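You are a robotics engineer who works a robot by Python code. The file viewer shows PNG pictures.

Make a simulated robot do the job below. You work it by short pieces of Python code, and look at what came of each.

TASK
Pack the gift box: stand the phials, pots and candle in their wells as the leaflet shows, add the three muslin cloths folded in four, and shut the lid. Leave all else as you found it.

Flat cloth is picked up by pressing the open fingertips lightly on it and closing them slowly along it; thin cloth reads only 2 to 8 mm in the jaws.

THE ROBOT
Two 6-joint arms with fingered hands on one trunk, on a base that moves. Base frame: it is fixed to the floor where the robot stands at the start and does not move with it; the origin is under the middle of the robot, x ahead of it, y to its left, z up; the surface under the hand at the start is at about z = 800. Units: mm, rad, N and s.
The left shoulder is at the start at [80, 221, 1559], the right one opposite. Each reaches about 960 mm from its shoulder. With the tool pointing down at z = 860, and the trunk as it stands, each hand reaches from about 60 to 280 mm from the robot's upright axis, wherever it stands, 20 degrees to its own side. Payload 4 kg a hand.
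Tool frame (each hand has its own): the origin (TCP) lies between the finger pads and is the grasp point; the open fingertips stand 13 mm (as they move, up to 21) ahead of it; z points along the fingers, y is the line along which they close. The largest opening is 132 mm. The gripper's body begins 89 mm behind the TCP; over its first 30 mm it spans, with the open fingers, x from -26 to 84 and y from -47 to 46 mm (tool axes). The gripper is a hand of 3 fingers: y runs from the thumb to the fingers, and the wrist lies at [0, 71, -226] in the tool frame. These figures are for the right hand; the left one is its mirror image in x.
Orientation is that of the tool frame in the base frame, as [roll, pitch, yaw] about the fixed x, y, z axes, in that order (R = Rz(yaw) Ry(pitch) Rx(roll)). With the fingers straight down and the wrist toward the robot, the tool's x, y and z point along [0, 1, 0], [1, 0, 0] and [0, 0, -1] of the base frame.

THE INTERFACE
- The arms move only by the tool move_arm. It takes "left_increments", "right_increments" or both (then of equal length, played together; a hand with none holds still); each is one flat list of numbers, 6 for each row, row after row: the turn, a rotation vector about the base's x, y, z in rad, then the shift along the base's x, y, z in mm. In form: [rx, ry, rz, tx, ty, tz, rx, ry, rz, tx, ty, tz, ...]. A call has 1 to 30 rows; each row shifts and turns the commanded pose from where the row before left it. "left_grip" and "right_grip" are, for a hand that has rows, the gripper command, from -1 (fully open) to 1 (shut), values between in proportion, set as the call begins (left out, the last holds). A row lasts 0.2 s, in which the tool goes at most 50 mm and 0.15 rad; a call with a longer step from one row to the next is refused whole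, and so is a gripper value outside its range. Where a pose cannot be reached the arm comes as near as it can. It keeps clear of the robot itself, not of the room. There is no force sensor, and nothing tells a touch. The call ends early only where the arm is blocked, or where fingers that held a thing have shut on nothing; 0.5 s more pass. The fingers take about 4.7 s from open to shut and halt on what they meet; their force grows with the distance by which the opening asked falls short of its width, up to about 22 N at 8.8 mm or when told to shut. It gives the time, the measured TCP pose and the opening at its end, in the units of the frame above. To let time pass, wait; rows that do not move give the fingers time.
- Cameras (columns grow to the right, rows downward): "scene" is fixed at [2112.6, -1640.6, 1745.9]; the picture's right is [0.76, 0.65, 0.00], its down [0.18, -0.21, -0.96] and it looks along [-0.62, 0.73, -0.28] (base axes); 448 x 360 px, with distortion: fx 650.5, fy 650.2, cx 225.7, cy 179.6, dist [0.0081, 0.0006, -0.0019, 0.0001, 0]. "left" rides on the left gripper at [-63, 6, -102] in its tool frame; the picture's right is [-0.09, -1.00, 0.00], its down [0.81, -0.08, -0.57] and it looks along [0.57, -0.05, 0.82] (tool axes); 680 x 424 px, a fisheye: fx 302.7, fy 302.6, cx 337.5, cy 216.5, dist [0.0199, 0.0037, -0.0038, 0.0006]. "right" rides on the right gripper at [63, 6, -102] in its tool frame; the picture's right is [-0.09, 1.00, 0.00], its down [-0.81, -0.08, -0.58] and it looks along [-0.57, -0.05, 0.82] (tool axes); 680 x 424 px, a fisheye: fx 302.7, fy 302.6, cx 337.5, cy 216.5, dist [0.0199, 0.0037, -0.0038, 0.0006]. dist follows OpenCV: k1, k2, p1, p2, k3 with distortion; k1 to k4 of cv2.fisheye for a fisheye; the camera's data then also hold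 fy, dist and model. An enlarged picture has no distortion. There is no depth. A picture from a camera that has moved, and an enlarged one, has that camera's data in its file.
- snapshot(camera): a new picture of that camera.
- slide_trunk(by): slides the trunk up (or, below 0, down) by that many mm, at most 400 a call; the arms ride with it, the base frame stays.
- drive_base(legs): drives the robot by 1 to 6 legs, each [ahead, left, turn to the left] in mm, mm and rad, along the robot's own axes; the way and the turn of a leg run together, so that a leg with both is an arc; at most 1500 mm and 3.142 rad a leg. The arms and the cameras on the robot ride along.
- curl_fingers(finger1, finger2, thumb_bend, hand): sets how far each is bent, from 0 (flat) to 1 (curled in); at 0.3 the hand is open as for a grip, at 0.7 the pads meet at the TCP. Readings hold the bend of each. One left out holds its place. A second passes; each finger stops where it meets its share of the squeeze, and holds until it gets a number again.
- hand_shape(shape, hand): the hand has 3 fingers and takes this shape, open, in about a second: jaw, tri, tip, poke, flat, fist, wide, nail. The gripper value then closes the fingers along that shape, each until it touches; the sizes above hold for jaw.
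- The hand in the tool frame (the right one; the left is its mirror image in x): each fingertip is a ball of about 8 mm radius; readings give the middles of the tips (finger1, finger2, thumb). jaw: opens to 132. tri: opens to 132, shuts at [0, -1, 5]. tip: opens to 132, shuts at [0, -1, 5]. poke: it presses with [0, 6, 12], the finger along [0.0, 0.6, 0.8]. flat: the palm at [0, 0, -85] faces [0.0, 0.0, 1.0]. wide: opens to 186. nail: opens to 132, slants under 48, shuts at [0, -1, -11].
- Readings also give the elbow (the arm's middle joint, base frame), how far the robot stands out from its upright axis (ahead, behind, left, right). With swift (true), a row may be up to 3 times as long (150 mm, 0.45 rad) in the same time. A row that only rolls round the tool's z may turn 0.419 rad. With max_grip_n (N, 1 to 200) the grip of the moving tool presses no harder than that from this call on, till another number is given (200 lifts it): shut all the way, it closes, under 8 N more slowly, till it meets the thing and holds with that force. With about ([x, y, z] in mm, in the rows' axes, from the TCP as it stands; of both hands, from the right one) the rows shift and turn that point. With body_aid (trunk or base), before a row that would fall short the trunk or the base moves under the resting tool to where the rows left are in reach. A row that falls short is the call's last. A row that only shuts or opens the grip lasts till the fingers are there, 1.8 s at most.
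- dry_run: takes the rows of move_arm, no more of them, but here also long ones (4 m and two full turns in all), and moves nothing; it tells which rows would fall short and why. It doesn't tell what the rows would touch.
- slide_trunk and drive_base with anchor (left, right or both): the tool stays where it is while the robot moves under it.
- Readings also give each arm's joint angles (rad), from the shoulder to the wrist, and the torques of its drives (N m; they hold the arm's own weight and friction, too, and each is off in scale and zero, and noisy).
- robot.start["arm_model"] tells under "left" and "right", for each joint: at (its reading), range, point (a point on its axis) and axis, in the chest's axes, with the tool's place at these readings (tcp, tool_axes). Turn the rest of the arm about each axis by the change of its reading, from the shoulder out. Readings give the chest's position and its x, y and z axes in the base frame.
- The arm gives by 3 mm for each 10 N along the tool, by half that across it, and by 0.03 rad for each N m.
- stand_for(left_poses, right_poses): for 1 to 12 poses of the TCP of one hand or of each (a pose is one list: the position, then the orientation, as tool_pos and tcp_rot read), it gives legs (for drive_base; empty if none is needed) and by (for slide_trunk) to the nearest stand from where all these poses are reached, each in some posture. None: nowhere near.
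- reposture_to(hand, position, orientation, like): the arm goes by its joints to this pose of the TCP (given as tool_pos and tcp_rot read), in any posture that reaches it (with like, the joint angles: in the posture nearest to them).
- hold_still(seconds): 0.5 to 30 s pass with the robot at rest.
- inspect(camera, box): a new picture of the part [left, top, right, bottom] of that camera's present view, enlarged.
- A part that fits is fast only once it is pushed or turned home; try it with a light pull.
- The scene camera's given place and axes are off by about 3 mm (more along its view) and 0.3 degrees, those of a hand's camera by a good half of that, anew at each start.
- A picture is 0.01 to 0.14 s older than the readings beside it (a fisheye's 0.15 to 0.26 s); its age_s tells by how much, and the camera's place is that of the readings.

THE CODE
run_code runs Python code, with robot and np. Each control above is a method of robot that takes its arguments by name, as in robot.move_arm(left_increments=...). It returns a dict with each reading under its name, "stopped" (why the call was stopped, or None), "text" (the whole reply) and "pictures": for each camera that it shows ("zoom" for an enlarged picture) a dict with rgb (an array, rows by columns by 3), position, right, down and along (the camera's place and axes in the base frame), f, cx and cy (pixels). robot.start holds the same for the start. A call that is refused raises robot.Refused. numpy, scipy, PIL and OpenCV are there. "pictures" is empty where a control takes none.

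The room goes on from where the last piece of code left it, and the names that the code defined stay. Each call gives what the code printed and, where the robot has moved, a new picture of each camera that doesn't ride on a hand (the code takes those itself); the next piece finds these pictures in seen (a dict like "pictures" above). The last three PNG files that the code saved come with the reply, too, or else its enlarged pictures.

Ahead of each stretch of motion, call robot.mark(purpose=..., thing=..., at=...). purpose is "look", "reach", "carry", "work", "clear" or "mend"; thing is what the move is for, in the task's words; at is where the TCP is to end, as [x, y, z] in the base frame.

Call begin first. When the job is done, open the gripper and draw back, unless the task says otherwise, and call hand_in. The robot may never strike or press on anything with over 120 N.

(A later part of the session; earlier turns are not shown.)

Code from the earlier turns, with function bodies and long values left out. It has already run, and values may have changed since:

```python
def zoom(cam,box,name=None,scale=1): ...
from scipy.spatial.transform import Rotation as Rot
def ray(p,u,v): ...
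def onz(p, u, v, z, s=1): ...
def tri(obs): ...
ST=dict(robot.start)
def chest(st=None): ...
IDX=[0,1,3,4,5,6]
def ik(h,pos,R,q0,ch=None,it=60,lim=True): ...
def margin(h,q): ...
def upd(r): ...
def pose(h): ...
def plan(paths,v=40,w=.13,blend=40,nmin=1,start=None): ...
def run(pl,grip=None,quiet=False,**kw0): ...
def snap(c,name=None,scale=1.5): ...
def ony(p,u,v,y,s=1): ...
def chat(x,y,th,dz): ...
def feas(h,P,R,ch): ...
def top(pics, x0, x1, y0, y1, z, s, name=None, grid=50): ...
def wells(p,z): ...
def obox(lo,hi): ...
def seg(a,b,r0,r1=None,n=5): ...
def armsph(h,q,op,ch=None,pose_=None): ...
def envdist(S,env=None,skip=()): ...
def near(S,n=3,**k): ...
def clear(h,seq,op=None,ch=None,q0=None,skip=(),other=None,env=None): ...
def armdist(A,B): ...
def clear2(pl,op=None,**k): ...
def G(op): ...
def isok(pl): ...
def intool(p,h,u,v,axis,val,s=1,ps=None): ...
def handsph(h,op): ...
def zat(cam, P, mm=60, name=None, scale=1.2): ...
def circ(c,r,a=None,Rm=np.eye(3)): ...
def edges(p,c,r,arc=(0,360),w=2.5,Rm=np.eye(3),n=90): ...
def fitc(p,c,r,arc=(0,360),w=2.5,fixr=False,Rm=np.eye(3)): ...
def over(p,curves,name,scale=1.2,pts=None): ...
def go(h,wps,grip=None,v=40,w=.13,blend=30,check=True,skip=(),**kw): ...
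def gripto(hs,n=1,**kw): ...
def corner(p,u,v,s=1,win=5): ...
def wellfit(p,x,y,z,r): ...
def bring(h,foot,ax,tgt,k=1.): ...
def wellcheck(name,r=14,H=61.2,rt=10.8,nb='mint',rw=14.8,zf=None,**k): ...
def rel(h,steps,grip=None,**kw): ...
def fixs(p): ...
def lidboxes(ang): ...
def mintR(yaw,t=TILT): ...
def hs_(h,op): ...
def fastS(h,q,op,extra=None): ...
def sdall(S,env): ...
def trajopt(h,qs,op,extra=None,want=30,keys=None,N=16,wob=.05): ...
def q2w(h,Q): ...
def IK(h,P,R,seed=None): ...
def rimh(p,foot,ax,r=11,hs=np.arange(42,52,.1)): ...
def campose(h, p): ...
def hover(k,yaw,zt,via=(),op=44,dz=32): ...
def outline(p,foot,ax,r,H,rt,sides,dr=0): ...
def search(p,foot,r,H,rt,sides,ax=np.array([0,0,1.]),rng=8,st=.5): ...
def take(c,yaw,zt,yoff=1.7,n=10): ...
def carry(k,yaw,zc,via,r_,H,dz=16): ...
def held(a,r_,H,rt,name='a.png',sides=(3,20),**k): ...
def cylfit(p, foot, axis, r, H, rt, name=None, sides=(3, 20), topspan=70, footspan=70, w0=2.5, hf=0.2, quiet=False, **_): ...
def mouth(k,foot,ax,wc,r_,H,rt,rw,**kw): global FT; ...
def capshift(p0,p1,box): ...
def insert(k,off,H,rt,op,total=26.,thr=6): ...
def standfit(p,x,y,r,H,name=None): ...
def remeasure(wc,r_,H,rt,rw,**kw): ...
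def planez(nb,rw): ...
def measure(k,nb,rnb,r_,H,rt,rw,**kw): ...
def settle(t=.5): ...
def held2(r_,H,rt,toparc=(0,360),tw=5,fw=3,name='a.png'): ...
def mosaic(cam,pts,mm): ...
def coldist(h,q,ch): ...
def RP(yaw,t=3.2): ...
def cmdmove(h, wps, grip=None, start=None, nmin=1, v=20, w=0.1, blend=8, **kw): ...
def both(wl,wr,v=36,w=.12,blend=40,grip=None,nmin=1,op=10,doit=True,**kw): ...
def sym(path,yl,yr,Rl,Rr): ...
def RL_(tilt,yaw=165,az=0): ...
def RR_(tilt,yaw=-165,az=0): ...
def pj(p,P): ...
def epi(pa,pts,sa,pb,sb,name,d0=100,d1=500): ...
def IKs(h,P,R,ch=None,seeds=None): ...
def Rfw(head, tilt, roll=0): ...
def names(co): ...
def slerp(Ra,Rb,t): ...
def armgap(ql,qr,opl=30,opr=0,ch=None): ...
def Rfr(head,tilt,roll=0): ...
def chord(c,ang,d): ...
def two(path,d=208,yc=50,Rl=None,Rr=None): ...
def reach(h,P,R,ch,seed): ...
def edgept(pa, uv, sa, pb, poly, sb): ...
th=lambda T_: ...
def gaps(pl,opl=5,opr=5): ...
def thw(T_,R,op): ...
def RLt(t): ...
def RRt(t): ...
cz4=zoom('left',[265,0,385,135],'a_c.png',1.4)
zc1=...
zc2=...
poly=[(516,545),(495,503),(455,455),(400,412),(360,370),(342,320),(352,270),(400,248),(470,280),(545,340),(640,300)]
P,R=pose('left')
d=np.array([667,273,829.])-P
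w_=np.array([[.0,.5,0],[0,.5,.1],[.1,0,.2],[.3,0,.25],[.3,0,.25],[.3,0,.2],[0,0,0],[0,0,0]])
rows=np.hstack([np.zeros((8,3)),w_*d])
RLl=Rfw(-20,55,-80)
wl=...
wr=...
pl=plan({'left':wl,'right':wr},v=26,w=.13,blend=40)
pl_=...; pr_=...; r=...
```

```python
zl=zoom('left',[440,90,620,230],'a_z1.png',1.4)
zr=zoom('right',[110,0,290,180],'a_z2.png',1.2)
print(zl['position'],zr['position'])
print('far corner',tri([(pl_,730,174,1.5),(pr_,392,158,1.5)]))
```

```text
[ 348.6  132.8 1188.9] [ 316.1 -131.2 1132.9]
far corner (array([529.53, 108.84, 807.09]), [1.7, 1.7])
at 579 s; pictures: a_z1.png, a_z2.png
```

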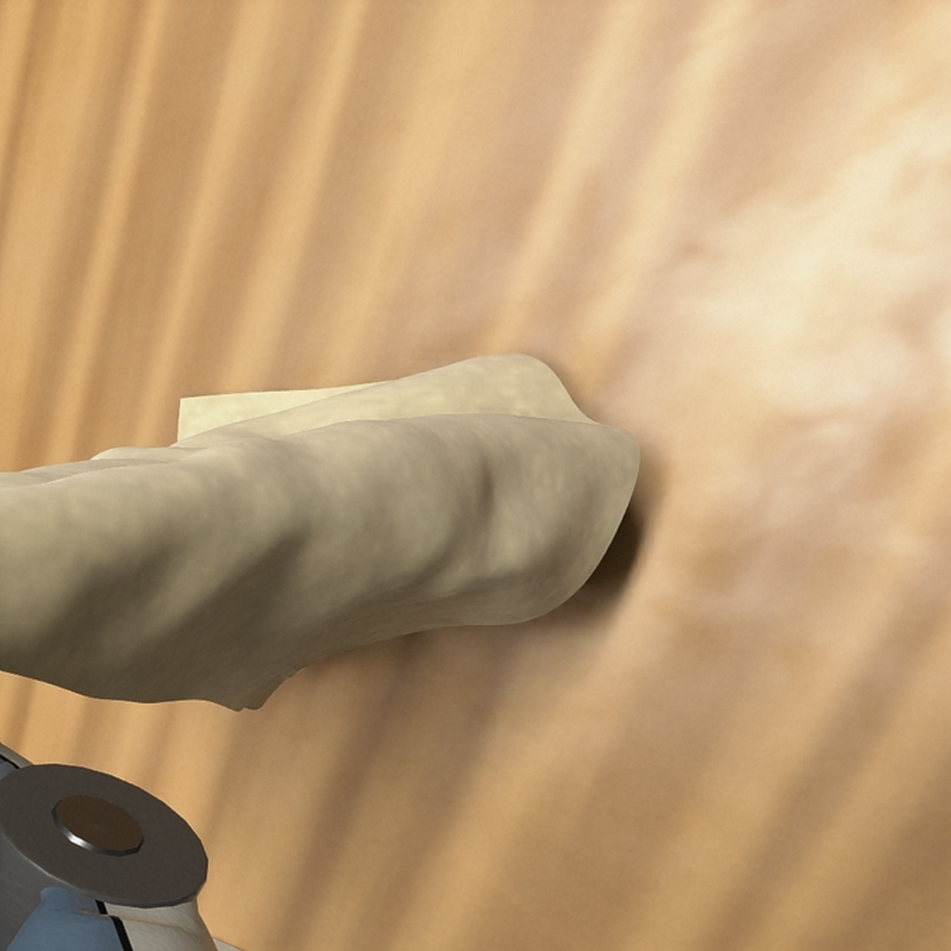

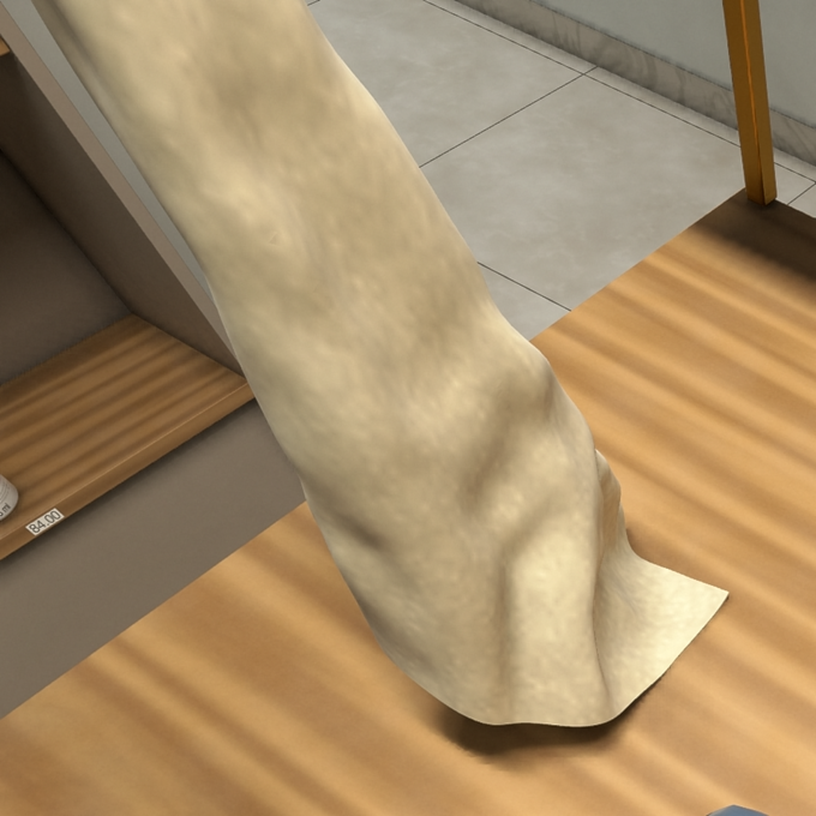

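```python
print(onz(zl,245,710,865,1.4),onz(zl,530,620,830,1.4),onz(zl,640,460,812,1.4))
for P,hd,t in(((450,110,1170),75,57),((450,140,1170),85,55),((470,110,1165),95,50),((430,110,1175),90,60),((450,110,1170),105,50)):
    print(P,hd,t)
    wl=[(np.array([445,150,1160.]),Rfw((hd-20)/2,62,-80)),(np.array(P,float),Rfw(hd,t,-80))]
    pl=plan({'left':wl},v=26,w=.13,blend=40);clear2(pl,46)
ch=chest()
for P in((430,110,900),(430,140,900),(400,110,900)):
  for R in (Rfr(-20,47,8),Rfr(0,50,8),Rfr(15,55,8)):
    print(P,[(np.round(q[IDX],2).tolist(),round(margin('right',q),2),round(coldist('right',q,ch))) for q in IKs('right',P,R,ch,seeds=[ST['right_joint angles']])])
```

```text
[455.68 209.58 865.  ] [400.11 170.2  830.  ] [392.5 123.5 812. ]
(450, 110, 1170) 75 57
left rows 14 min margin 0.00 max joint step 0.20 bad [(11, 2, 0.01), (12, 11, 0.05), (13, 15, 0.07)] q_end [-0.59  0.17  1.95 -0.37 -2.01  1.82]
   clearance [('shelf', (204.0, 'row13', 's44')), ('leaflet', (204.9, 'row13', 's44')), ('table', (283.5, 'row0', 's20')), ('post1', (336.3, 'row13', 's46'))]
   between arms 137
(450, 140, 1170) 85 55
left rows 16 min margin 0.00 max joint step 0.19 bad [(12, 2, 0.01), (13, 10, 0.05), (14, 18, 0.08), (15, 21, 0.1)] q_end [-0.5   0.19  1.93 -0.34 -2.01  1.92]
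   clearance [('shelf', (187.3, 'row15', 's46')), ('leaflet', (188.2, 'row15', 's46')), ('table', (283.1, 'row0', 's20')), ('post1', (333.2, 'row15', 's46'))]
   between arms 154
(470, 110, 1165) 95 50
left rows 17 min margin 0.00 max joint step 0.20 bad [(13, 7, 0.03), (14, 12, 0.06), (15, 16, 0.07), (16, 18, 0.08)] q_end [-0.48  0.31  1.79 -0.24 -2.01  2.14]
   clearance [('shelf', (153.7, 'row16', 's46')), ('leaflet', (154.3, 'row16', 's46')), ('table', (282.9, 'row0', 's20')), ('post1', (296.8, 'row16', 's46'))]
   between arms 150
(430, 110, 1175) 90 60
left rows 16 min margin 0.00 max joint step 0.20 bad [(12, 11, 0.05), (13, 20, 0.09), (14, 29, 0.13), (15, 33, 0.15)] q_end [-0.6   0.23  1.86 -0.43 -2.01  2.05]
   clearance [('shelf', (197.3, 'row15', 's46')), ('leaflet', (198.1, 'row15', 's46')), ('table', (283.1, 'row0', 's20')), ('post1', (332.2, 'row15', 's46'))]
   between arms 134
(450, 110, 1170) 105 50
left rows 18 min margin 0.00 max joint step 0.20 bad [(12, 4, 0.02), (13, 11, 0.05), (14, 18, 0.08), (15, 23, 0.1), (16, 28, 0.12), (17, 30, 0.13)] q_end [-0.48  0.32  1.79 -0.25 -2.01  2.3 ]
   clearance [('shelf', (161.6, 'row17', 's46')), ('leaflet', (162.1, 'row17', 's46')), ('table', (282.8, 'row0', 's20')), ('post1', (309.9, 'row17', 's46'))]
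   between arms 147
(430, 110, 900) []
(430, 110, 900) [([-0.94, 0.0, 1.25, -0.21, -0.29, 2.23], 0.77, 85)]
(430, 110, 900) [([-0.84, -0.05, 1.26, 0.85, -0.29, 0.94], 1.03, 83)]
(430, 140, 900) []
(430, 140, 900) [([-0.99, 0.08, 1.17, -0.35, -0.29, 2.39], 0.61, 90)]
(430, 140, 900) [([-0.89, 0.01, 1.19, 0.76, -0.25, 1.06], 0.97, 88)]
(400, 110, 900) []
(400, 110, 900) [([-1.02, -0.04, 1.3, -0.4, -0.31, 2.45], 0.55, 80)]
(400, 110, 900) [([-0.91, -0.1, 1.32, 0.7, -0.24, 1.13], 0.96, 80)]
at 579 s; pictures: none, as the robot has not moved
```

```python
def nprime(R):
    b=(R[:,2]-R[:,0])/2**.5;n=R[:,1];g=np.array([0,0,-1.]);ax=np.cross(b,g);an=np.arccos(b@g)
    v=Rot.from_rotvec(ax/np.linalg.norm(ax)*an).apply(n);return np.degrees(np.arctan2(v[1],v[0])),np.degrees(an)
print('now',nprime(pose('left')[1]))
ch=chest();res=[]
for P in((450,60,1150),(500,60,1150),(450,120,1150),(520,120,1150)):
  for hd in(80,100,120):
    for t in(55,65,75):
      for ro in(-90,-65):
        R=Rfw(hd,t,ro);q,ep,er=ik('left',np.array(P,float),R,np.array([-.5,.2,0,1.8,-.3,-1.8,2.]),ch=ch)
        if ep<1.5 and er<.02: res.append((P,hd,t,ro,np.round(nprime(R)).tolist(),round(margin('left',q),2),np.round(q[IDX],2).tolist()))
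for r_ in res:
    if r_[5]>.04: print(r_)
print()
for P in((440,30,890),(480,30,890),(440,90,890)):
  for hd in(-40,-25,-10,5):
    for t,ro in((47,8),(47,25),(60,8)):
      qs=IKs('right',P,Rfr(hd,t,ro),ch,seeds=[[-.8,0,0,1.25,b,c,d] for b,c,d in((0,-.4,2),(-1,-.4,2.8),(2,.4,0),(1,.4,1))])
      print(P,hd,t,ro,[(np.round(q[[4,5,6]],2).tolist(),round(margin('right',q),2)) for q in qs])
```

```text
now (-34.579998015511244, 72.60403305212202)
((450, 60, 1150), 80, 55, -65, [81.0, 81.0], 0.1, [-0.69, 0.21, 1.83, -0.42, -1.91, 2.21])
((450, 60, 1150), 80, 65, -65, [75.0, 88.0], 0.11, [-0.74, 0.22, 1.72, -0.58, -1.9, 2.2])
((450, 60, 1150), 80, 75, -65, [68.0, 96.0], 0.12, [-0.79, 0.24, 1.6, -0.74, -1.89, 2.2])
((500, 60, 1150), 80, 55, -65, [81.0, 81.0], 0.16, [-0.62, 0.31, 1.69, -0.41, -1.85, 2.17])
((500, 60, 1150), 80, 65, -65, [75.0, 88.0], 0.18, [-0.68, 0.32, 1.58, -0.57, -1.83, 2.17])
((500, 60, 1150), 80, 75, -65, [68.0, 96.0], 0.19, [-0.72, 0.34, 1.46, -0.73, -1.81, 2.18])
((500, 60, 1150), 100, 55, -65, [101.0, 81.0], 0.1, [-0.58, 0.43, 1.5, -0.43, -1.9, 2.47])
((500, 60, 1150), 100, 65, -65, [95.0, 88.0], 0.09, [-0.62, 0.48, 1.35, -0.57, -1.91, 2.46])
((500, 60, 1150), 100, 75, -65, [88.0, 96.0], 0.09, [-0.65, 0.52, 1.18, -0.69, -1.92, 2.47])
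((500, 60, 1150), 120, 55, -65, [121.0, 81.0], 0.05, [-0.52, 0.55, 1.31, -0.42, -1.95, 2.76])
((450, 120, 1150), 80, 55, -65, [81.0, 81.0], 0.12, [-0.57, 0.12, 1.94, -0.4, -1.89, 2.1])
((450, 120, 1150), 80, 65, -65, [75.0, 88.0], 0.14, [-0.64, 0.13, 1.85, -0.58, -1.87, 2.1])
((450, 120, 1150), 80, 75, -65, [68.0, 96.0], 0.16, [-0.69, 0.13, 1.74, -0.74, -1.85, 2.1])
((520, 120, 1150), 80, 55, -65, [81.0, 81.0], 0.19, [-0.49, 0.27, 1.74, -0.38, -1.82, 2.05])
((520, 120, 1150), 80, 65, -65, [75.0, 88.0], 0.22, [-0.55, 0.28, 1.65, -0.55, -1.78, 2.05])
((520, 120, 1150), 80, 75, -65, [68.0, 96.0], 0.25, [-0.6, 0.28, 1.54, -0.72, -1.75, 2.07])
((520, 120, 1150), 100, 55, -65, [101.0, 81.0], 0.13, [-0.46, 0.4, 1.55, -0.43, -1.87, 2.35])
((520, 120, 1150), 100, 65, -65, [95.0, 88.0], 0.13, [-0.51, 0.43, 1.41, -0.57, -1.88, 2.35])
((520, 120, 1150), 100, 75, -65, [88.0, 96.0], 0.13, [-0.54, 0.47, 1.26, -0.71, -1.87, 2.36])
((520, 120, 1150), 120, 55, -65, [121.0, 81.0], 0.08, [-0.41, 0.52, 1.36, -0.43, -1.92, 2.65])
((520, 120, 1150), 120, 65, -65, [115.0, 88.0], 0.07, [-0.44, 0.58, 1.17, -0.54, -1.94, 2.65])
((520, 120, 1150), 120, 75, -65, [108.0, 96.0], 0.06, [-0.46, 0.65, 0.96, -0.64, -1.95, 2.66])

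(440, 30, 890) -40 47 8 [([2.14, 0.74, 0.28], 0.72)]
(440, 30, 890) -40 47 25 [([-0.67, -0.74, 2.89], 0.11), ([2.48, 0.74, -0.25], 0.39)]
(440, 30, 890) -40 60 8 [([1.79, 0.84, 0.53], 0.81)]
(440, 30, 890) -25 47 8 [([2.32, 0.51, -0.07], 0.55)]
(440, 30, 890) -25 47 25 [([-0.41, -0.6, 2.46], 0.54), ([2.73, 0.6, -0.68], 0.13)]
(440, 30, 890) -25 60 8 [([1.76, 0.59, 0.38], 0.85)]
(440, 30, 890) -10 47 8 [([-0.26, -0.33, 2.34], 0.66)]
(440, 30, 890) -10 47 25 [([0.02, -0.54, 1.84], 1.07)]
(440, 30, 890) -10 60 8 [([1.77, 0.27, 0.2], 0.95)]
(440, 30, 890) 5 47 8 [([0.63, -0.41, 1.27], 1.02)]
(440, 30, 890) 5 47 25 [([0.47, -0.63, 1.19], 1.04)]
(440, 30, 890) 5 60 8 [([1.24, -0.11, 0.54], 1.0)]
(480, 30, 890) -40 47 8 [([2.14, 0.66, 0.24], 0.73)]
(480, 30, 890) -40 47 25 [([-0.64, -0.68, 2.82], 0.18), ([2.51, 0.68, -0.32], 0.36)]
(480, 30, 890) -40 60 8 [([1.72, 0.76, 0.57], 0.7)]
(480, 30, 890) -25 47 8 [([-0.76, -0.45, 2.97], 0.03), ([2.38, 0.45, -0.17], 0.48)]
(480, 30, 890) -25 47 25 [([-0.33, -0.56, 2.33], 0.67), ([2.81, 0.56, -0.81], 0.05)]
(480, 30, 890) -25 60 8 [([1.72, 0.5, 0.38], 0.94)]
(480, 30, 890) -10 47 8 [([-0.04, -0.31, 2.09], 0.92)]
(480, 30, 890) -10 47 25 [([0.13, -0.54, 1.68], 1.15)]
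(480, 30, 890) -10 60 8 [([1.78, 0.18, 0.15], 1.05)]
(480, 30, 890) 5 47 8 [([0.73, -0.45, 1.13], 1.1)]
(480, 30, 890) 5 47 25 [([0.54, -0.66, 1.08], 1.12)]
(480, 30, 890) 5 60 8 [([1.35, -0.19, 0.39], 1.08)]
(440, 90, 890) -40 47 8 [([2.07, 0.77, 0.41], 0.79)]
(440, 90, 890) -40 47 25 [([2.4, 0.75, -0.11], 0.46)]
(440, 90, 890) -40 60 8 [([1.68, 0.87, 0.75], 0.41)]
(440, 90, 890) -25 47 8 [([2.22, 0.56, 0.09], 0.65)]
(440, 90, 890) -25 47 25 [([-0.52, -0.61, 2.62], 0.38), ([2.62, 0.61, -0.52], 0.24)]
(440, 90, 890) -25 60 8 [([1.71, 0.65, 0.49], 0.77)]
(440, 90, 890) -10 47 8 [([-0.51, -0.36, 2.64], 0.36), ([2.63, 0.36, -0.5], 0.23)]
(440, 90, 890) -10 47 25 [([-0.13, -0.53, 2.05], 0.95)]
(440, 90, 890) -10 60 8 [([1.71, 0.36, 0.31], 0.85)]
(440, 90, 890) 5 47 8 [([0.39, -0.34, 1.57], 1.04)]
(440, 90, 890) 5 47 25 [([0.34, -0.58, 1.38], 1.05)]
(440, 90, 890) 5 60 8 [([-0.4, -0.03, 2.24], 0.76), ([2.72, 0.03, -0.88], 0.14)]
at 579 s; pictures: none, as the robot has not moved
```

```python
RL2=Rfw(103,53,-62)
wl=[(np.array([470,145,1150.]),Rfw(15,58,-72)),(np.array([495,110,1158.]),Rfw(60,56,-65)),(np.array([512,75,1155.]),RL2)]
wr=[(np.array([360,-70,990.]),Rfr(22,55,12)),(np.array([362,-20,960.]),Rfr(14,52,14)),(np.array([372,15,935.]),Rfr(6,50,16))]
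pl=plan({'left':wl,'right':wr},v=26,w=.11,blend=40);clear2(pl,46)
if isok(pl):
    robot.mark(purpose="reach",thing="cream muslin cloth, second corner",at=[474,40,895])
    r=run(pl);settle(1.5)
    pl_=snap('left','a_l.png');pr_=snap('right','a_r.png');ps_=zat('scene',(500,70,970),230,'a_s.png',1.6)
```

```text
left rows 23 min margin 0.12 max joint step 0.16 bad [] q_end [-0.53  0.45  1.5  -0.44 -1.88  2.52]
   clearance [('leaflet', (109.3, 'row22', 's46')), ('shelf', (111.1, 'row22', 's46')), ('post1', (249.3, 'row22', 's46')), ('table', (282.8, 'row0', 's20'))]
right rows 23 min margin 0.57 max joint step 0.07 bad [] q_end [-0.83 -0.33  1.7   0.31 -0.5   1.51]
   clearance [('table', (117.2, 'row22', 's20')), ('box f', (215.0, 'row6', 's10')), ('box l', (215.0, 'row6', 's10')), ('insert', (318.4, 'row0', 's11'))]
   between arms 89
left t 584.4 at [ 512.6   75.2 1154.5] err [ 0.6  0.2 -0.5] rot err 0.007 open 0.0 q [-0.54  0.43  1.53 -0.44 -1.89  2.51]
right t 584.4 at [372.   14.7 934.9] err [ 0.  -0.3 -0.1] rot err 0.005 open 46.5 q [-0.84 -0.34  1.71  0.3  -0.49  1.53]
at 587 s; pictures: scene, a_l.png, a_r.png, a_s.png
```

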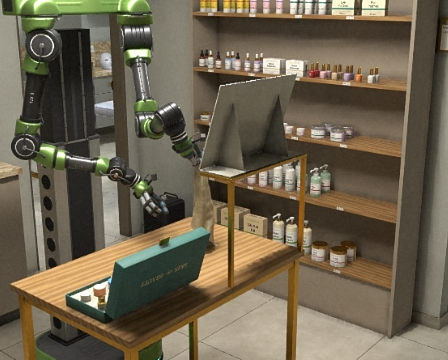

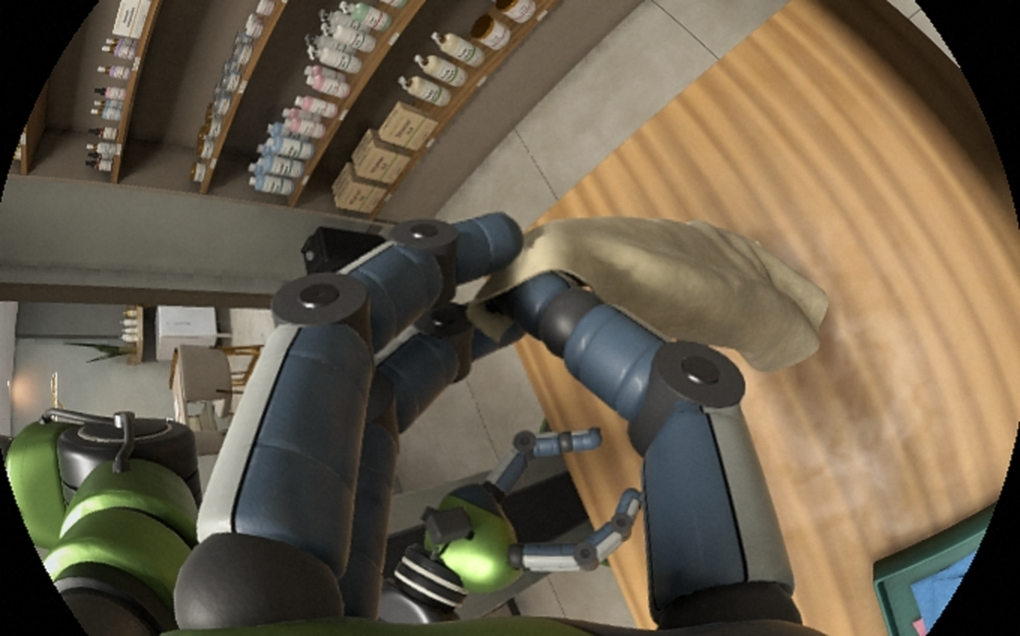

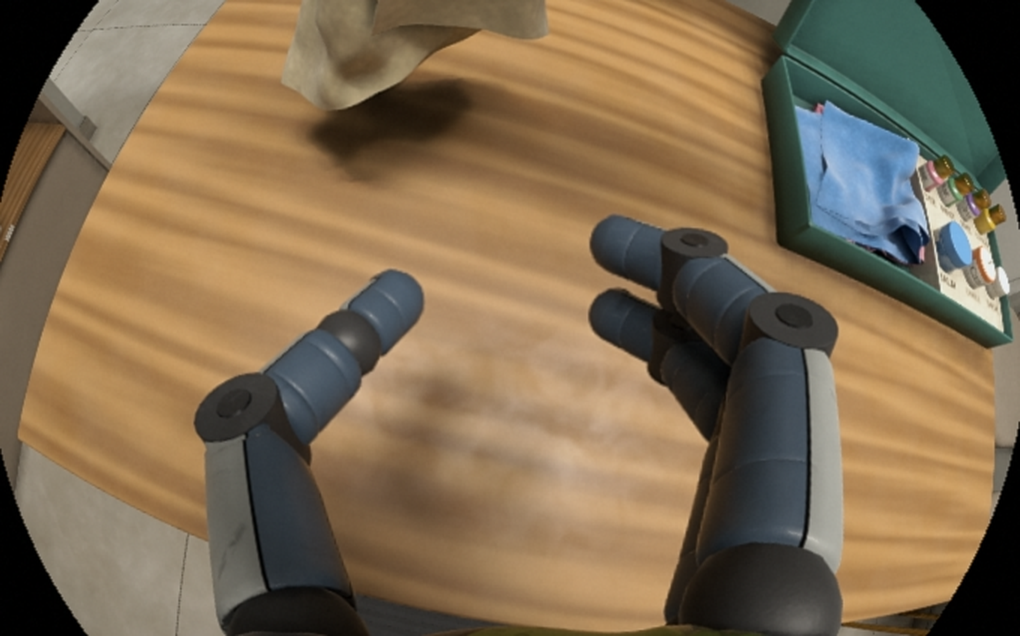

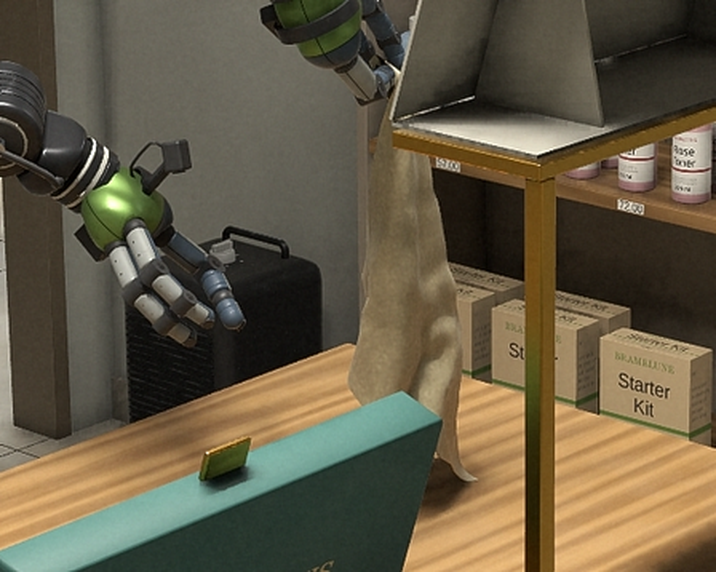

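```python
zr=zoom('right',[170,0,390,110],'a_z2.png',1.5)
zs=zat('scene',(490,60,910),110,'a_s.png',1.6)
zl=zoom('left',[380,120,580,280],'a_z1.png',1.3)
```

```text
at 587 s; pictures: a_z2.png, a_s.png, a_z1.png
```

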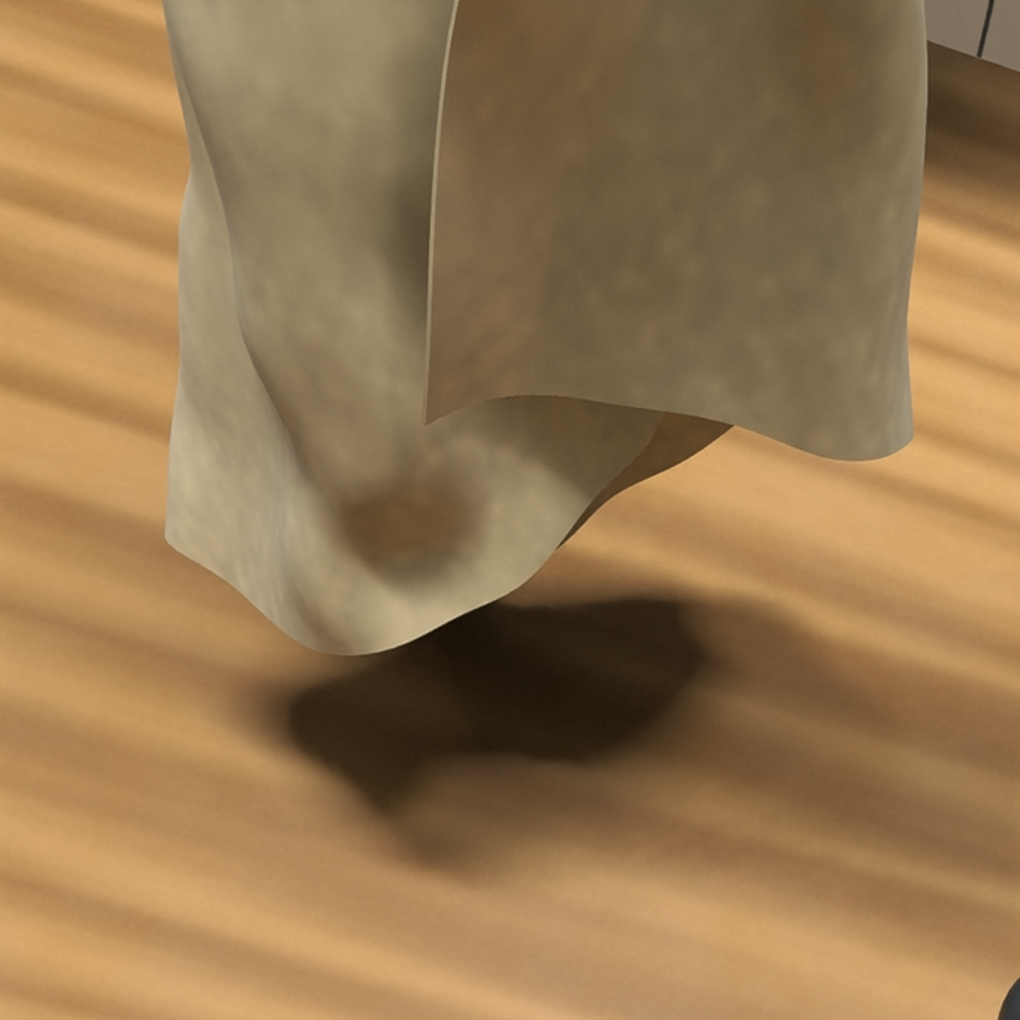

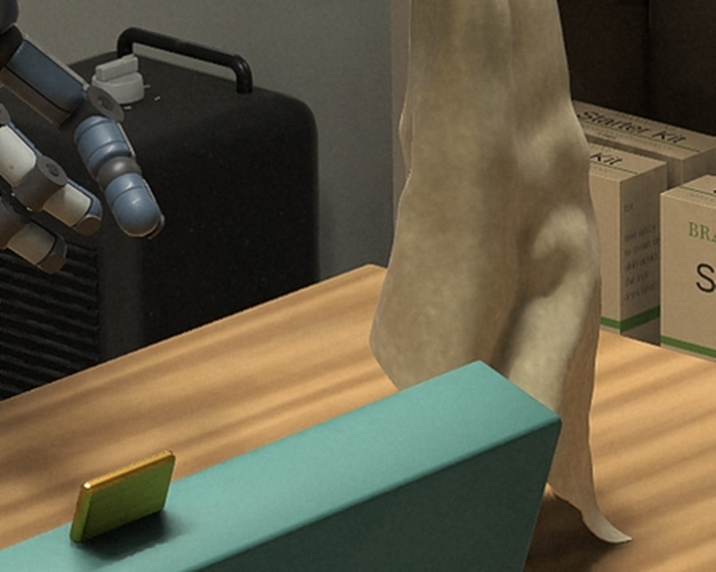

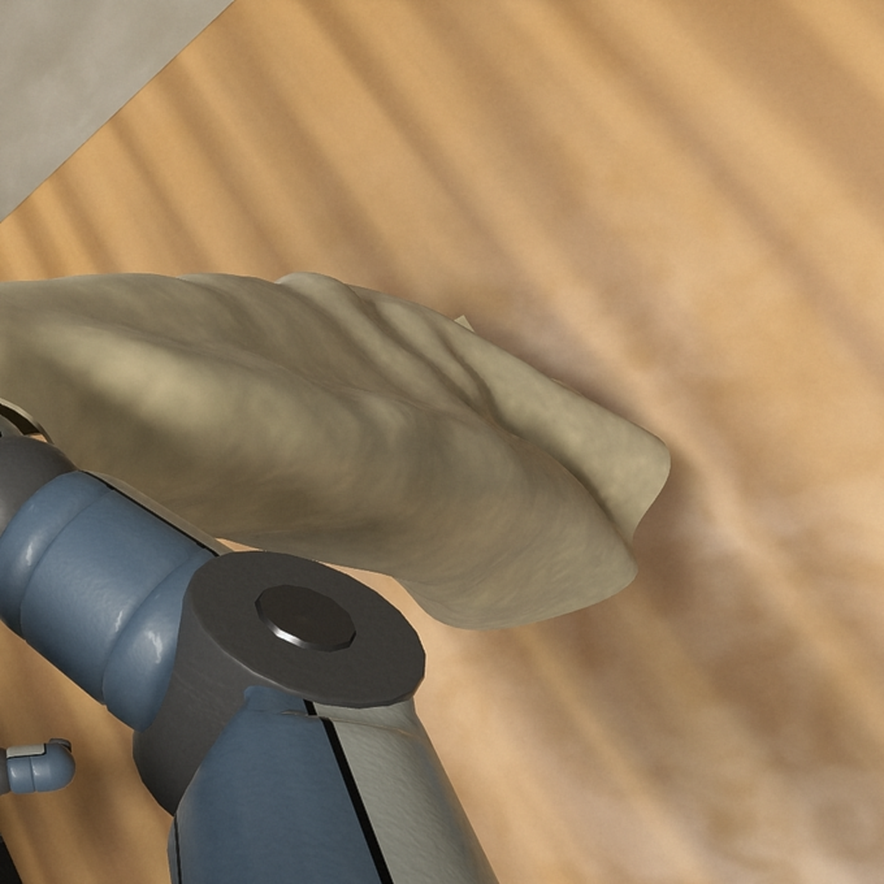

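```python
P,R=pose('left');pin=P+R@[0,0,4.5];print(pin)
def alongray(p,u,v,s,c,L):
    d=ray(p,(u+.5)/s-.5,(v+.5)/s-.5);o=np.array(p['position']);b=(o-c)@d;cc=(o-c)@(o-c)-L*L;D=b*b-cc
    return o+d*(-b+np.sqrt(D))
for L in(250,258,266): print(L,alongray(zr,427,423,1.5,pin,L))
for uv,L in(((470,405),259),((530,394),260),((700,418),264),((850,460),272),((913,440),280)): print(uv,alongray(zr,*uv,1.5,pin,L))
epi(zr,[(427,423),(530,394),(850,460),(913,440),(432,250),(455,5)],1.5,zs,1.6,'a_e.png',150,300)
epi(zr,[(427,423),(530,394),(850,460),(913,440),(432,250),(455,5)],1.5,zl,1.3,'a_e2.png',150,300)
print(zr['position'])
```

```text
[ 511.62   78.91 1151.8 ]
250 [491.87 103.29 903.77]
258 [500.74 107.79 895.65]
266 [509.21 112.08 887.88]
(470, 405) [509.37 103.09 893.94]
(530, 394) [517.78  94.76 892.35]
(700, 418) [528.9   65.2  888.72]
(850, 460) [535.54  35.81 884.3 ]
(913, 440) [551.16  24.71 879.95]
[ 333.5   23.  1048.9]
at 587 s; pictures: a_e.png, a_e2.png
```

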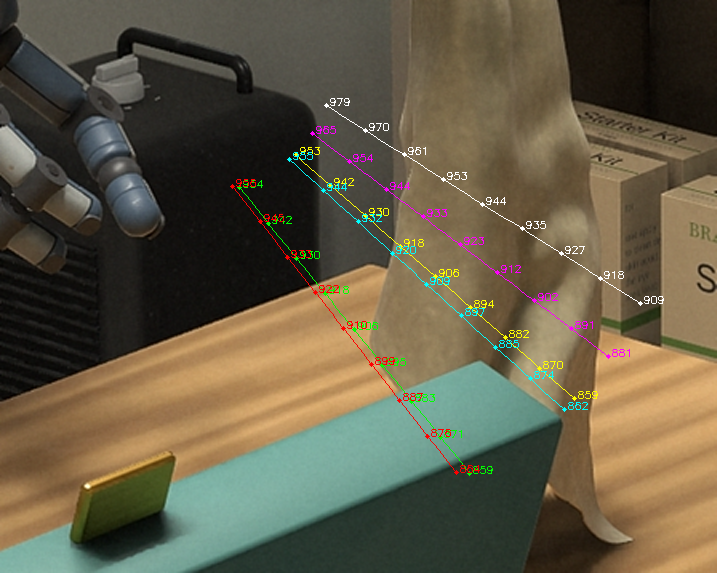

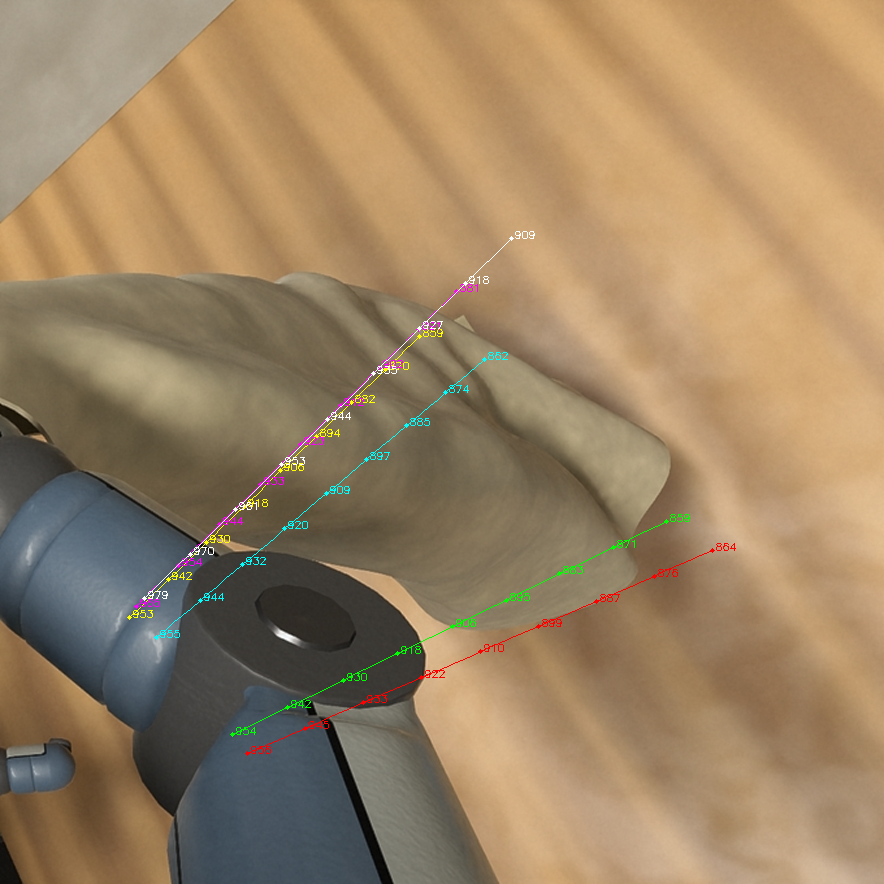

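```python
ch=chest();q0=np.array(ST['left_joint angles'])
for P in((530,80,1170),(545,60,1170),(545,100,1170)):
  for hd in(115,128):
    for t,ro in((53,-62),(45,-62),(53,-52),(45,-52)):
        R=Rfw(hd,t,ro);q,ep,er=ik('left',np.array(P,float),R,q0,ch=ch)
        if ep<1.5 and er<.02:
            S=armsph('left',q,0,ch);e=envdist(S);print(P,hd,t,ro,round(margin('left',q),2),np.round(q[IDX],2),min((round(v[0]),k) for k,v in e.items()))
q0=np.array(ST['right_joint angles'])
for P in((505,60,925),(520,50,925),(500,85,925)):
  for hd,t,ro in((-15,47,8),(-20,47,10),(-25,45,12),(-30,45,15),(-20,50,12)):
        R=Rfr(hd,t,ro);q,ep,er=ik('right',np.array(P,float),R,q0+[0,0,0,0,-.6,0,.8],ch=ch)
        print(P,hd,t,ro,round(ep),round(margin('right',q),2),np.round(q[IDX],2),'y heading %.0f'%np.degrees(np.arctan2(R[1,1],R[0,1])))
```

```text
(530, 80, 1170) 115 53 -62 0.09 [-0.48  0.56  1.36 -0.44 -1.92  2.67] (85, 'leaflet')
(530, 80, 1170) 115 45 -62 0.11 [-0.45  0.52  1.49 -0.35 -1.9   2.68] (93, 'leaflet')
(530, 80, 1170) 115 53 -52 0.13 [-0.5   0.55  1.37 -0.55 -1.88  2.78] (94, 'leaflet')
(530, 80, 1170) 115 45 -52 0.15 [-0.47  0.51  1.5  -0.46 -1.86  2.8 ] (103, 'leaflet')
(530, 80, 1170) 128 53 -62 0.05 [-0.44  0.63  1.25 -0.43 -1.95  2.86] (78, 'leaflet')
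(530, 80, 1170) 128 45 -62 0.08 [-0.42  0.57  1.4  -0.36 -1.93  2.87] (88, 'leaflet')
(530, 80, 1170) 128 53 -52 0.03 [-0.46  0.62  1.24 -0.55 -1.93  2.97] (83, 'leaflet')
(530, 80, 1170) 128 45 -52 0.01 [-0.44  0.57  1.39 -0.48 -1.9   2.99] (93, 'leaflet')
(545, 60, 1170) 115 53 -62 0.12 [-0.5   0.63  1.25 -0.44 -1.89  2.7 ] (71, 'leaflet')
(545, 60, 1170) 115 45 -62 0.14 [-0.47  0.58  1.39 -0.34 -1.87  2.71] (79, 'leaflet')
(545, 60, 1170) 115 53 -52 0.16 [-0.52  0.61  1.26 -0.55 -1.85  2.83] (80, 'leaflet')
(545, 60, 1170) 115 45 -52 0.16 [-0.49  0.57  1.4  -0.45 -1.83  2.84] (88, 'leaflet')
(545, 60, 1170) 128 53 -62 0.1 [-0.46  0.7   1.12 -0.42 -1.91  2.9 ] (63, 'leaflet')
(545, 60, 1170) 128 45 -62 0.09 [-0.44  0.64  1.29 -0.36 -1.89  2.91] (74, 'leaflet')
(545, 100, 1170) 115 53 -62 0.11 [-0.44  0.57  1.34 -0.44 -1.9   2.63] (71, 'leaflet')
(545, 100, 1170) 115 45 -62 0.13 [-0.4   0.53  1.47 -0.34 -1.88  2.64] (79, 'leaflet')
(545, 100, 1170) 115 53 -52 0.16 [-0.45  0.56  1.35 -0.55 -1.85  2.75] (80, 'leaflet')
(545, 100, 1170) 115 45 -52 0.17 [-0.42  0.52  1.47 -0.45 -1.83  2.77] (88, 'leaflet')
(545, 100, 1170) 128 53 -62 0.08 [-0.4   0.65  1.21 -0.43 -1.92  2.83] (63, 'leaflet')
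(545, 100, 1170) 128 45 -62 0.11 [-0.37  0.59  1.37 -0.36 -1.9   2.84] (74, 'leaflet')
(545, 100, 1170) 128 53 -52 0.06 [-0.42  0.64  1.21 -0.55 -1.89  2.94] (68, 'leaflet')
(545, 100, 1170) 128 45 -52 0.04 [-0.39  0.58  1.36 -0.47 -1.87  2.96] (79, 'leaflet')
(505, 60, 925) -15 47 8 0 0.6 [-0.79  0.08  1.27 -0.3  -0.43  2.4 ] y heading -100
(505, 60, 925) -20 47 10 0 0.43 [-0.82  0.11  1.24 -0.45 -0.48  2.57] y heading -103
(505, 60, 925) -25 45 12 0 0.36 [-0.82  0.14  1.22 -0.47 -0.56  2.64] y heading -106
(505, 60, 925) -30 45 15 0 0.28 [-0.84  0.18  1.18 -0.53 -0.62  2.72] y heading -109
(505, 60, 925) -20 50 12 0 0.4 [-0.83  0.11  1.22 -0.53 -0.47  2.6 ] y heading -102
(520, 50, 925) -15 47 8 0 0.7 [-0.75  0.09  1.26 -0.22 -0.42  2.3 ] y heading -100
(520, 50, 925) -20 47 10 0 0.52 [-0.77  0.12  1.23 -0.38 -0.46  2.49] y heading -103
(520, 50, 925) -25 45 12 0 0.43 [-0.78  0.15  1.21 -0.42 -0.53  2.57] y heading -106
(520, 50, 925) -30 45 15 0 0.34 [-0.8   0.18  1.17 -0.49 -0.59  2.66] y heading -109
(520, 50, 925) -20 50 12 0 0.48 [-0.79  0.12  1.21 -0.47 -0.45  2.52] y heading -102
(500, 85, 925) -15 47 8 0 0.48 [-0.84  0.12  1.21 -0.4  -0.44  2.52] y heading -100
(500, 85, 925) -20 47 10 0 0.33 [-0.87  0.15  1.18 -0.53 -0.49  2.67] y heading -103
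(500, 85, 925) -25 45 12 0 0.27 [-0.87  0.19  1.16 -0.54 -0.56  2.73] y heading -106
(500, 85, 925) -30 45 15 0 0.2 [-0.89  0.23  1.11 -0.59 -0.63  2.8 ] y heading -109
(500, 85, 925) -20 50 12 0 0.3 [-0.88  0.16  1.16 -0.61 -0.49  2.7 ] y heading -102
at 587 s; pictures: none, as the robot has not moved
```

```python
RL3=Rfw(122,46,-60);RG=Rfr(-20,46,11)
wl=[(np.array([535,60,1170.]),RL3)]
wr=[(np.array([445,48,942.]),RG)]
pl=plan({'left':wl,'right':wr},v=14,w=.07,blend=40);clear2(pl,46)
if isok(pl):
    robot.mark(purpose="reach",thing="cream muslin cloth, second corner",at=[515,50,925])
    r=run(pl);settle(1.5)
    pl_=snap('left');pr_=snap('right','a_r.png')
    zr2=zoom('right',[190,0,450,190],'a_z2.png',1.4)
    zs2=zat('scene',(510,50,930),110,'a_s.png',1.6)
```

```text
left rows 9 min margin 0.11 max joint step 0.04 bad [] q_end [-0.47  0.59  1.36 -0.39 -1.9   2.84]
   clearance [('leaflet', (85.9, 'row8', 's46')), ('shelf', (99.0, 'row8', 's31')), ('post1', (223.3, 'row8', 's31')), ('lid front', (296.7, 'row8', 's25'))]
right rows 9 min margin 0.39 max joint step 0.16 bad [] q_end [-0.91 -0.04  1.47 -0.46 -0.61  2.61]
   clearance [('table', (118.0, 'row0', 's20')), ('box f', (228.0, 'row3', 's10')), ('box l', (228.0, 'row3', 's10')), ('shelf', (285.3, 'row8', 's44'))]
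   between arms 67
left t 589.3 at [ 534.9   60.5 1169.5] err [-0.1  0.5 -0.5] rot err 0.005 open 0.0 q [-0.47  0.58  1.39 -0.39 -1.91  2.84]
right t 589.3 at [444.5  48.2 941.3] err [-0.5  0.2 -0.7] rot err 0.003 open 46.5 q [-0.92 -0.05  1.49 -0.47 -0.61  2.62]
at 591 s; pictures: scene, a_r.png, a_z2.png, a_s.png
```

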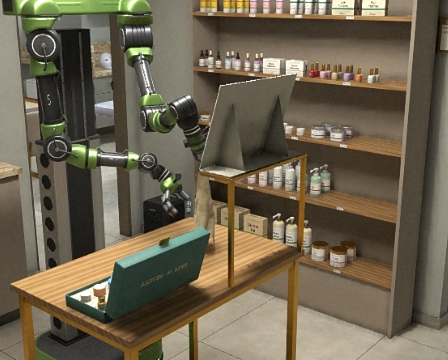

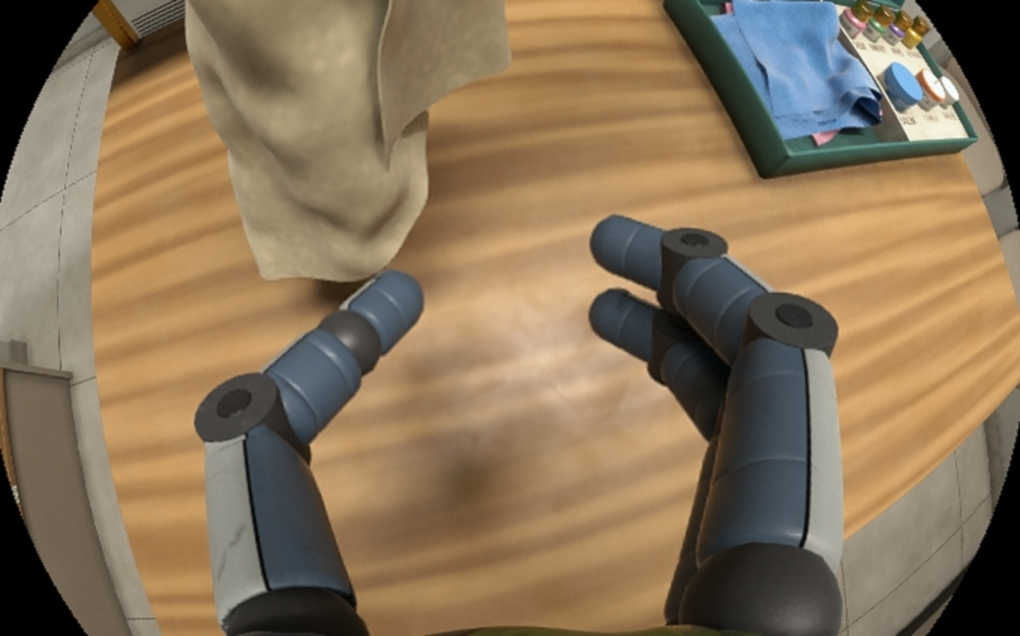

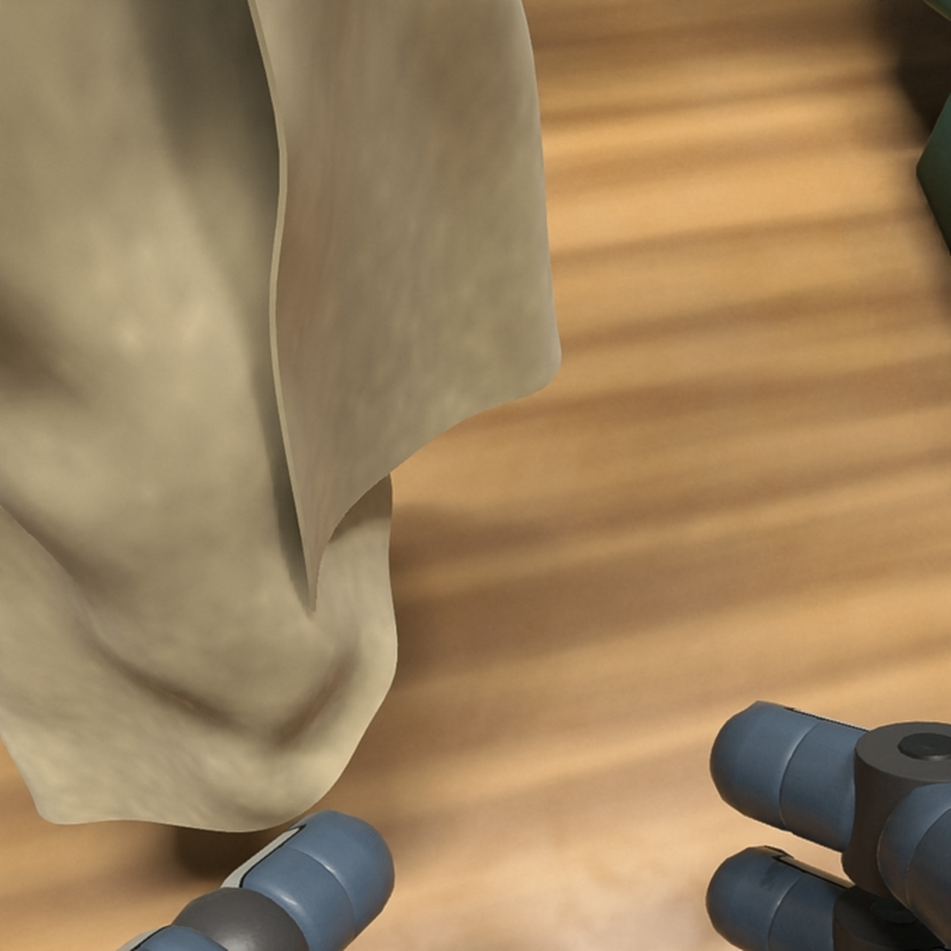

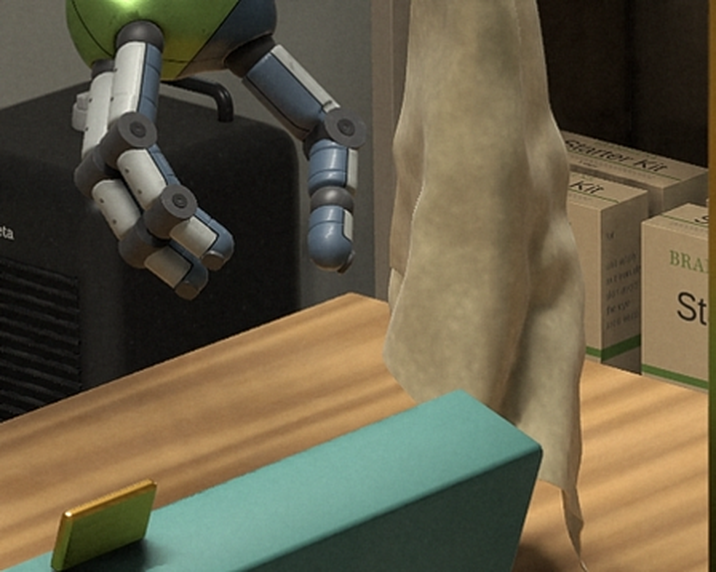

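```python
print('A',tri([(zr2,313,611,1.4),(zs2,385,358,1.6)]))
P,R=pose('left');pin=P+R@[0,0,4.5]
for L in(245,250,258,266): print(L,alongray(zr2,313,611,1.4,pin,L))
edge=[(385,358),(390,325),(402,285),(415,235),(421,190),(424,140),(425,60)]
for uv in((298,520),(283,430),(274,310),(282,180),(272,70)): print(uv,edgept(zr2,uv,1.4,zs2,edge,1.6))
bot=[(385,358),(395,378),(412,398)]
for uv in((325,545),(350,505),(400,467),(470,418),(550,385)): print(uv,edgept(zr2,uv,1.4,zs2,bot,1.6),onz(zr2,*uv,908,1.4))
P,R=pose('right');print([P+R@np.array(t) for t in ST['right_fingertips']]);print(tri([(zr2,352,855,1.4),(zs2,330,248,1.6)]))
```

```text
A (array([510.15,  69.58, 901.05]), [7.0, 7.0])
245 [501.93  73.48 923.7 ]
250 [505.25  73.81 918.27]
258 [510.49  74.33 909.72]
266 [515.64  74.85 901.31]
(298, 520) (array([511.34,  71.6 , 934.21]), [0.0, 0.0], array([405.59, 271.21]))
(283, 430) (array([516.76,  69.85, 946.72]), [0.1, 0.1], array([412.31, 245.34]))
(274, 310) (array([522.9 ,  66.41, 959.86]), [0.1, 0.1], array([417.07, 219.48]))
(282, 180) (array([529.1 ,  61.4 , 970.85]), [0.0, 0.0], array([419.76, 199.31]))
(272, 70) (array([531.97,  59.6 , 980.1 ]), [0.1, 0.1], array([421.62, 179.66]))
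(325, 545) (array([529.96,  64.07, 890.99]), [7.5, 7.5], array([411.41, 397.31])) [524.4   69.15 908.  ]
(350, 505) (array([535.88,  57.22, 894.12]), [7.1, 7.1], array([411.41, 397.31])) [531.64  62.58 908.  ]
(400, 467) (array([542.18,  47.1 , 897.12]), [4.5, 4.5], array([411.41, 397.31])) [537.56  51.24 908.  ]
(470, 418) (array([550.56,  33.25, 900.97]), [0.6, 0.6], array([412., 398.])) [545.21  35.07 908.  ]
(550, 385) (array([542.9 ,  22.02, 917.74]), [2.5, 2.5], array([385., 358.])) [549.12  17.32 908.  ]
[array([450.19,  15.82, 949.98]), array([433.43,  17.22, 933.84]), array([454.21,  78.37, 934.77])]
(array([459.34,  78.71, 929.76]), [2.8, 2.8])
at 591 s; pictures: none, as the robot has not moved
```

```python
RG2=Rfr(-12,54,18);pinA=np.array([521,66.5,936.])
Tfin=pinA-RG2@[0,0,4.5];Tin=Tfin+RG2[:,1]*8
wps=[(Tin+[-38,8,2],RG2),(Tin,RG2)]
pl=plan({'right':wps},v=14,w=.05,blend=15);clear2(pl,34);print(Tfin,Tin)
if isok(pl):
    robot.mark(purpose="reach",thing="cream muslin cloth, second corner",at=Tfin.round().tolist())
    r=run(pl,grip={'right':G(34)});settle(.8)
    pr_=snap('right','a_r.png')
    zr3=zoom('right',[230,60,450,280],'a_z2.png',1.4)
    zs3=zat('scene',(510,50,940),80,'a_s.png',1.6)
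```

```text
right rows 10 min margin 0.42 max joint step 0.07 bad [] q_end [-0.78  0.07  1.29 -0.2  -0.46  2.05]
   clearance [('table', (123.5, 'row9', 's20')), ('box f', (231.5, 'row9', 's11')), ('box l', (231.5, 'row9', 's11')), ('shelf', (238.1, 'row9', 's44'))]
   between arms 65
[517.44  67.26 938.65] [517.28  59.51 940.65]
right t 594.0 at [518.   59.  940.7] err [ 0.72 -0.51  0.05] rot err 0.009 open 34.4 q [-0.79  0.06  1.31 -0.23 -0.47  2.09]
at 595 s; pictures: scene, a_r.png, a_z2.png, a_s.png
```

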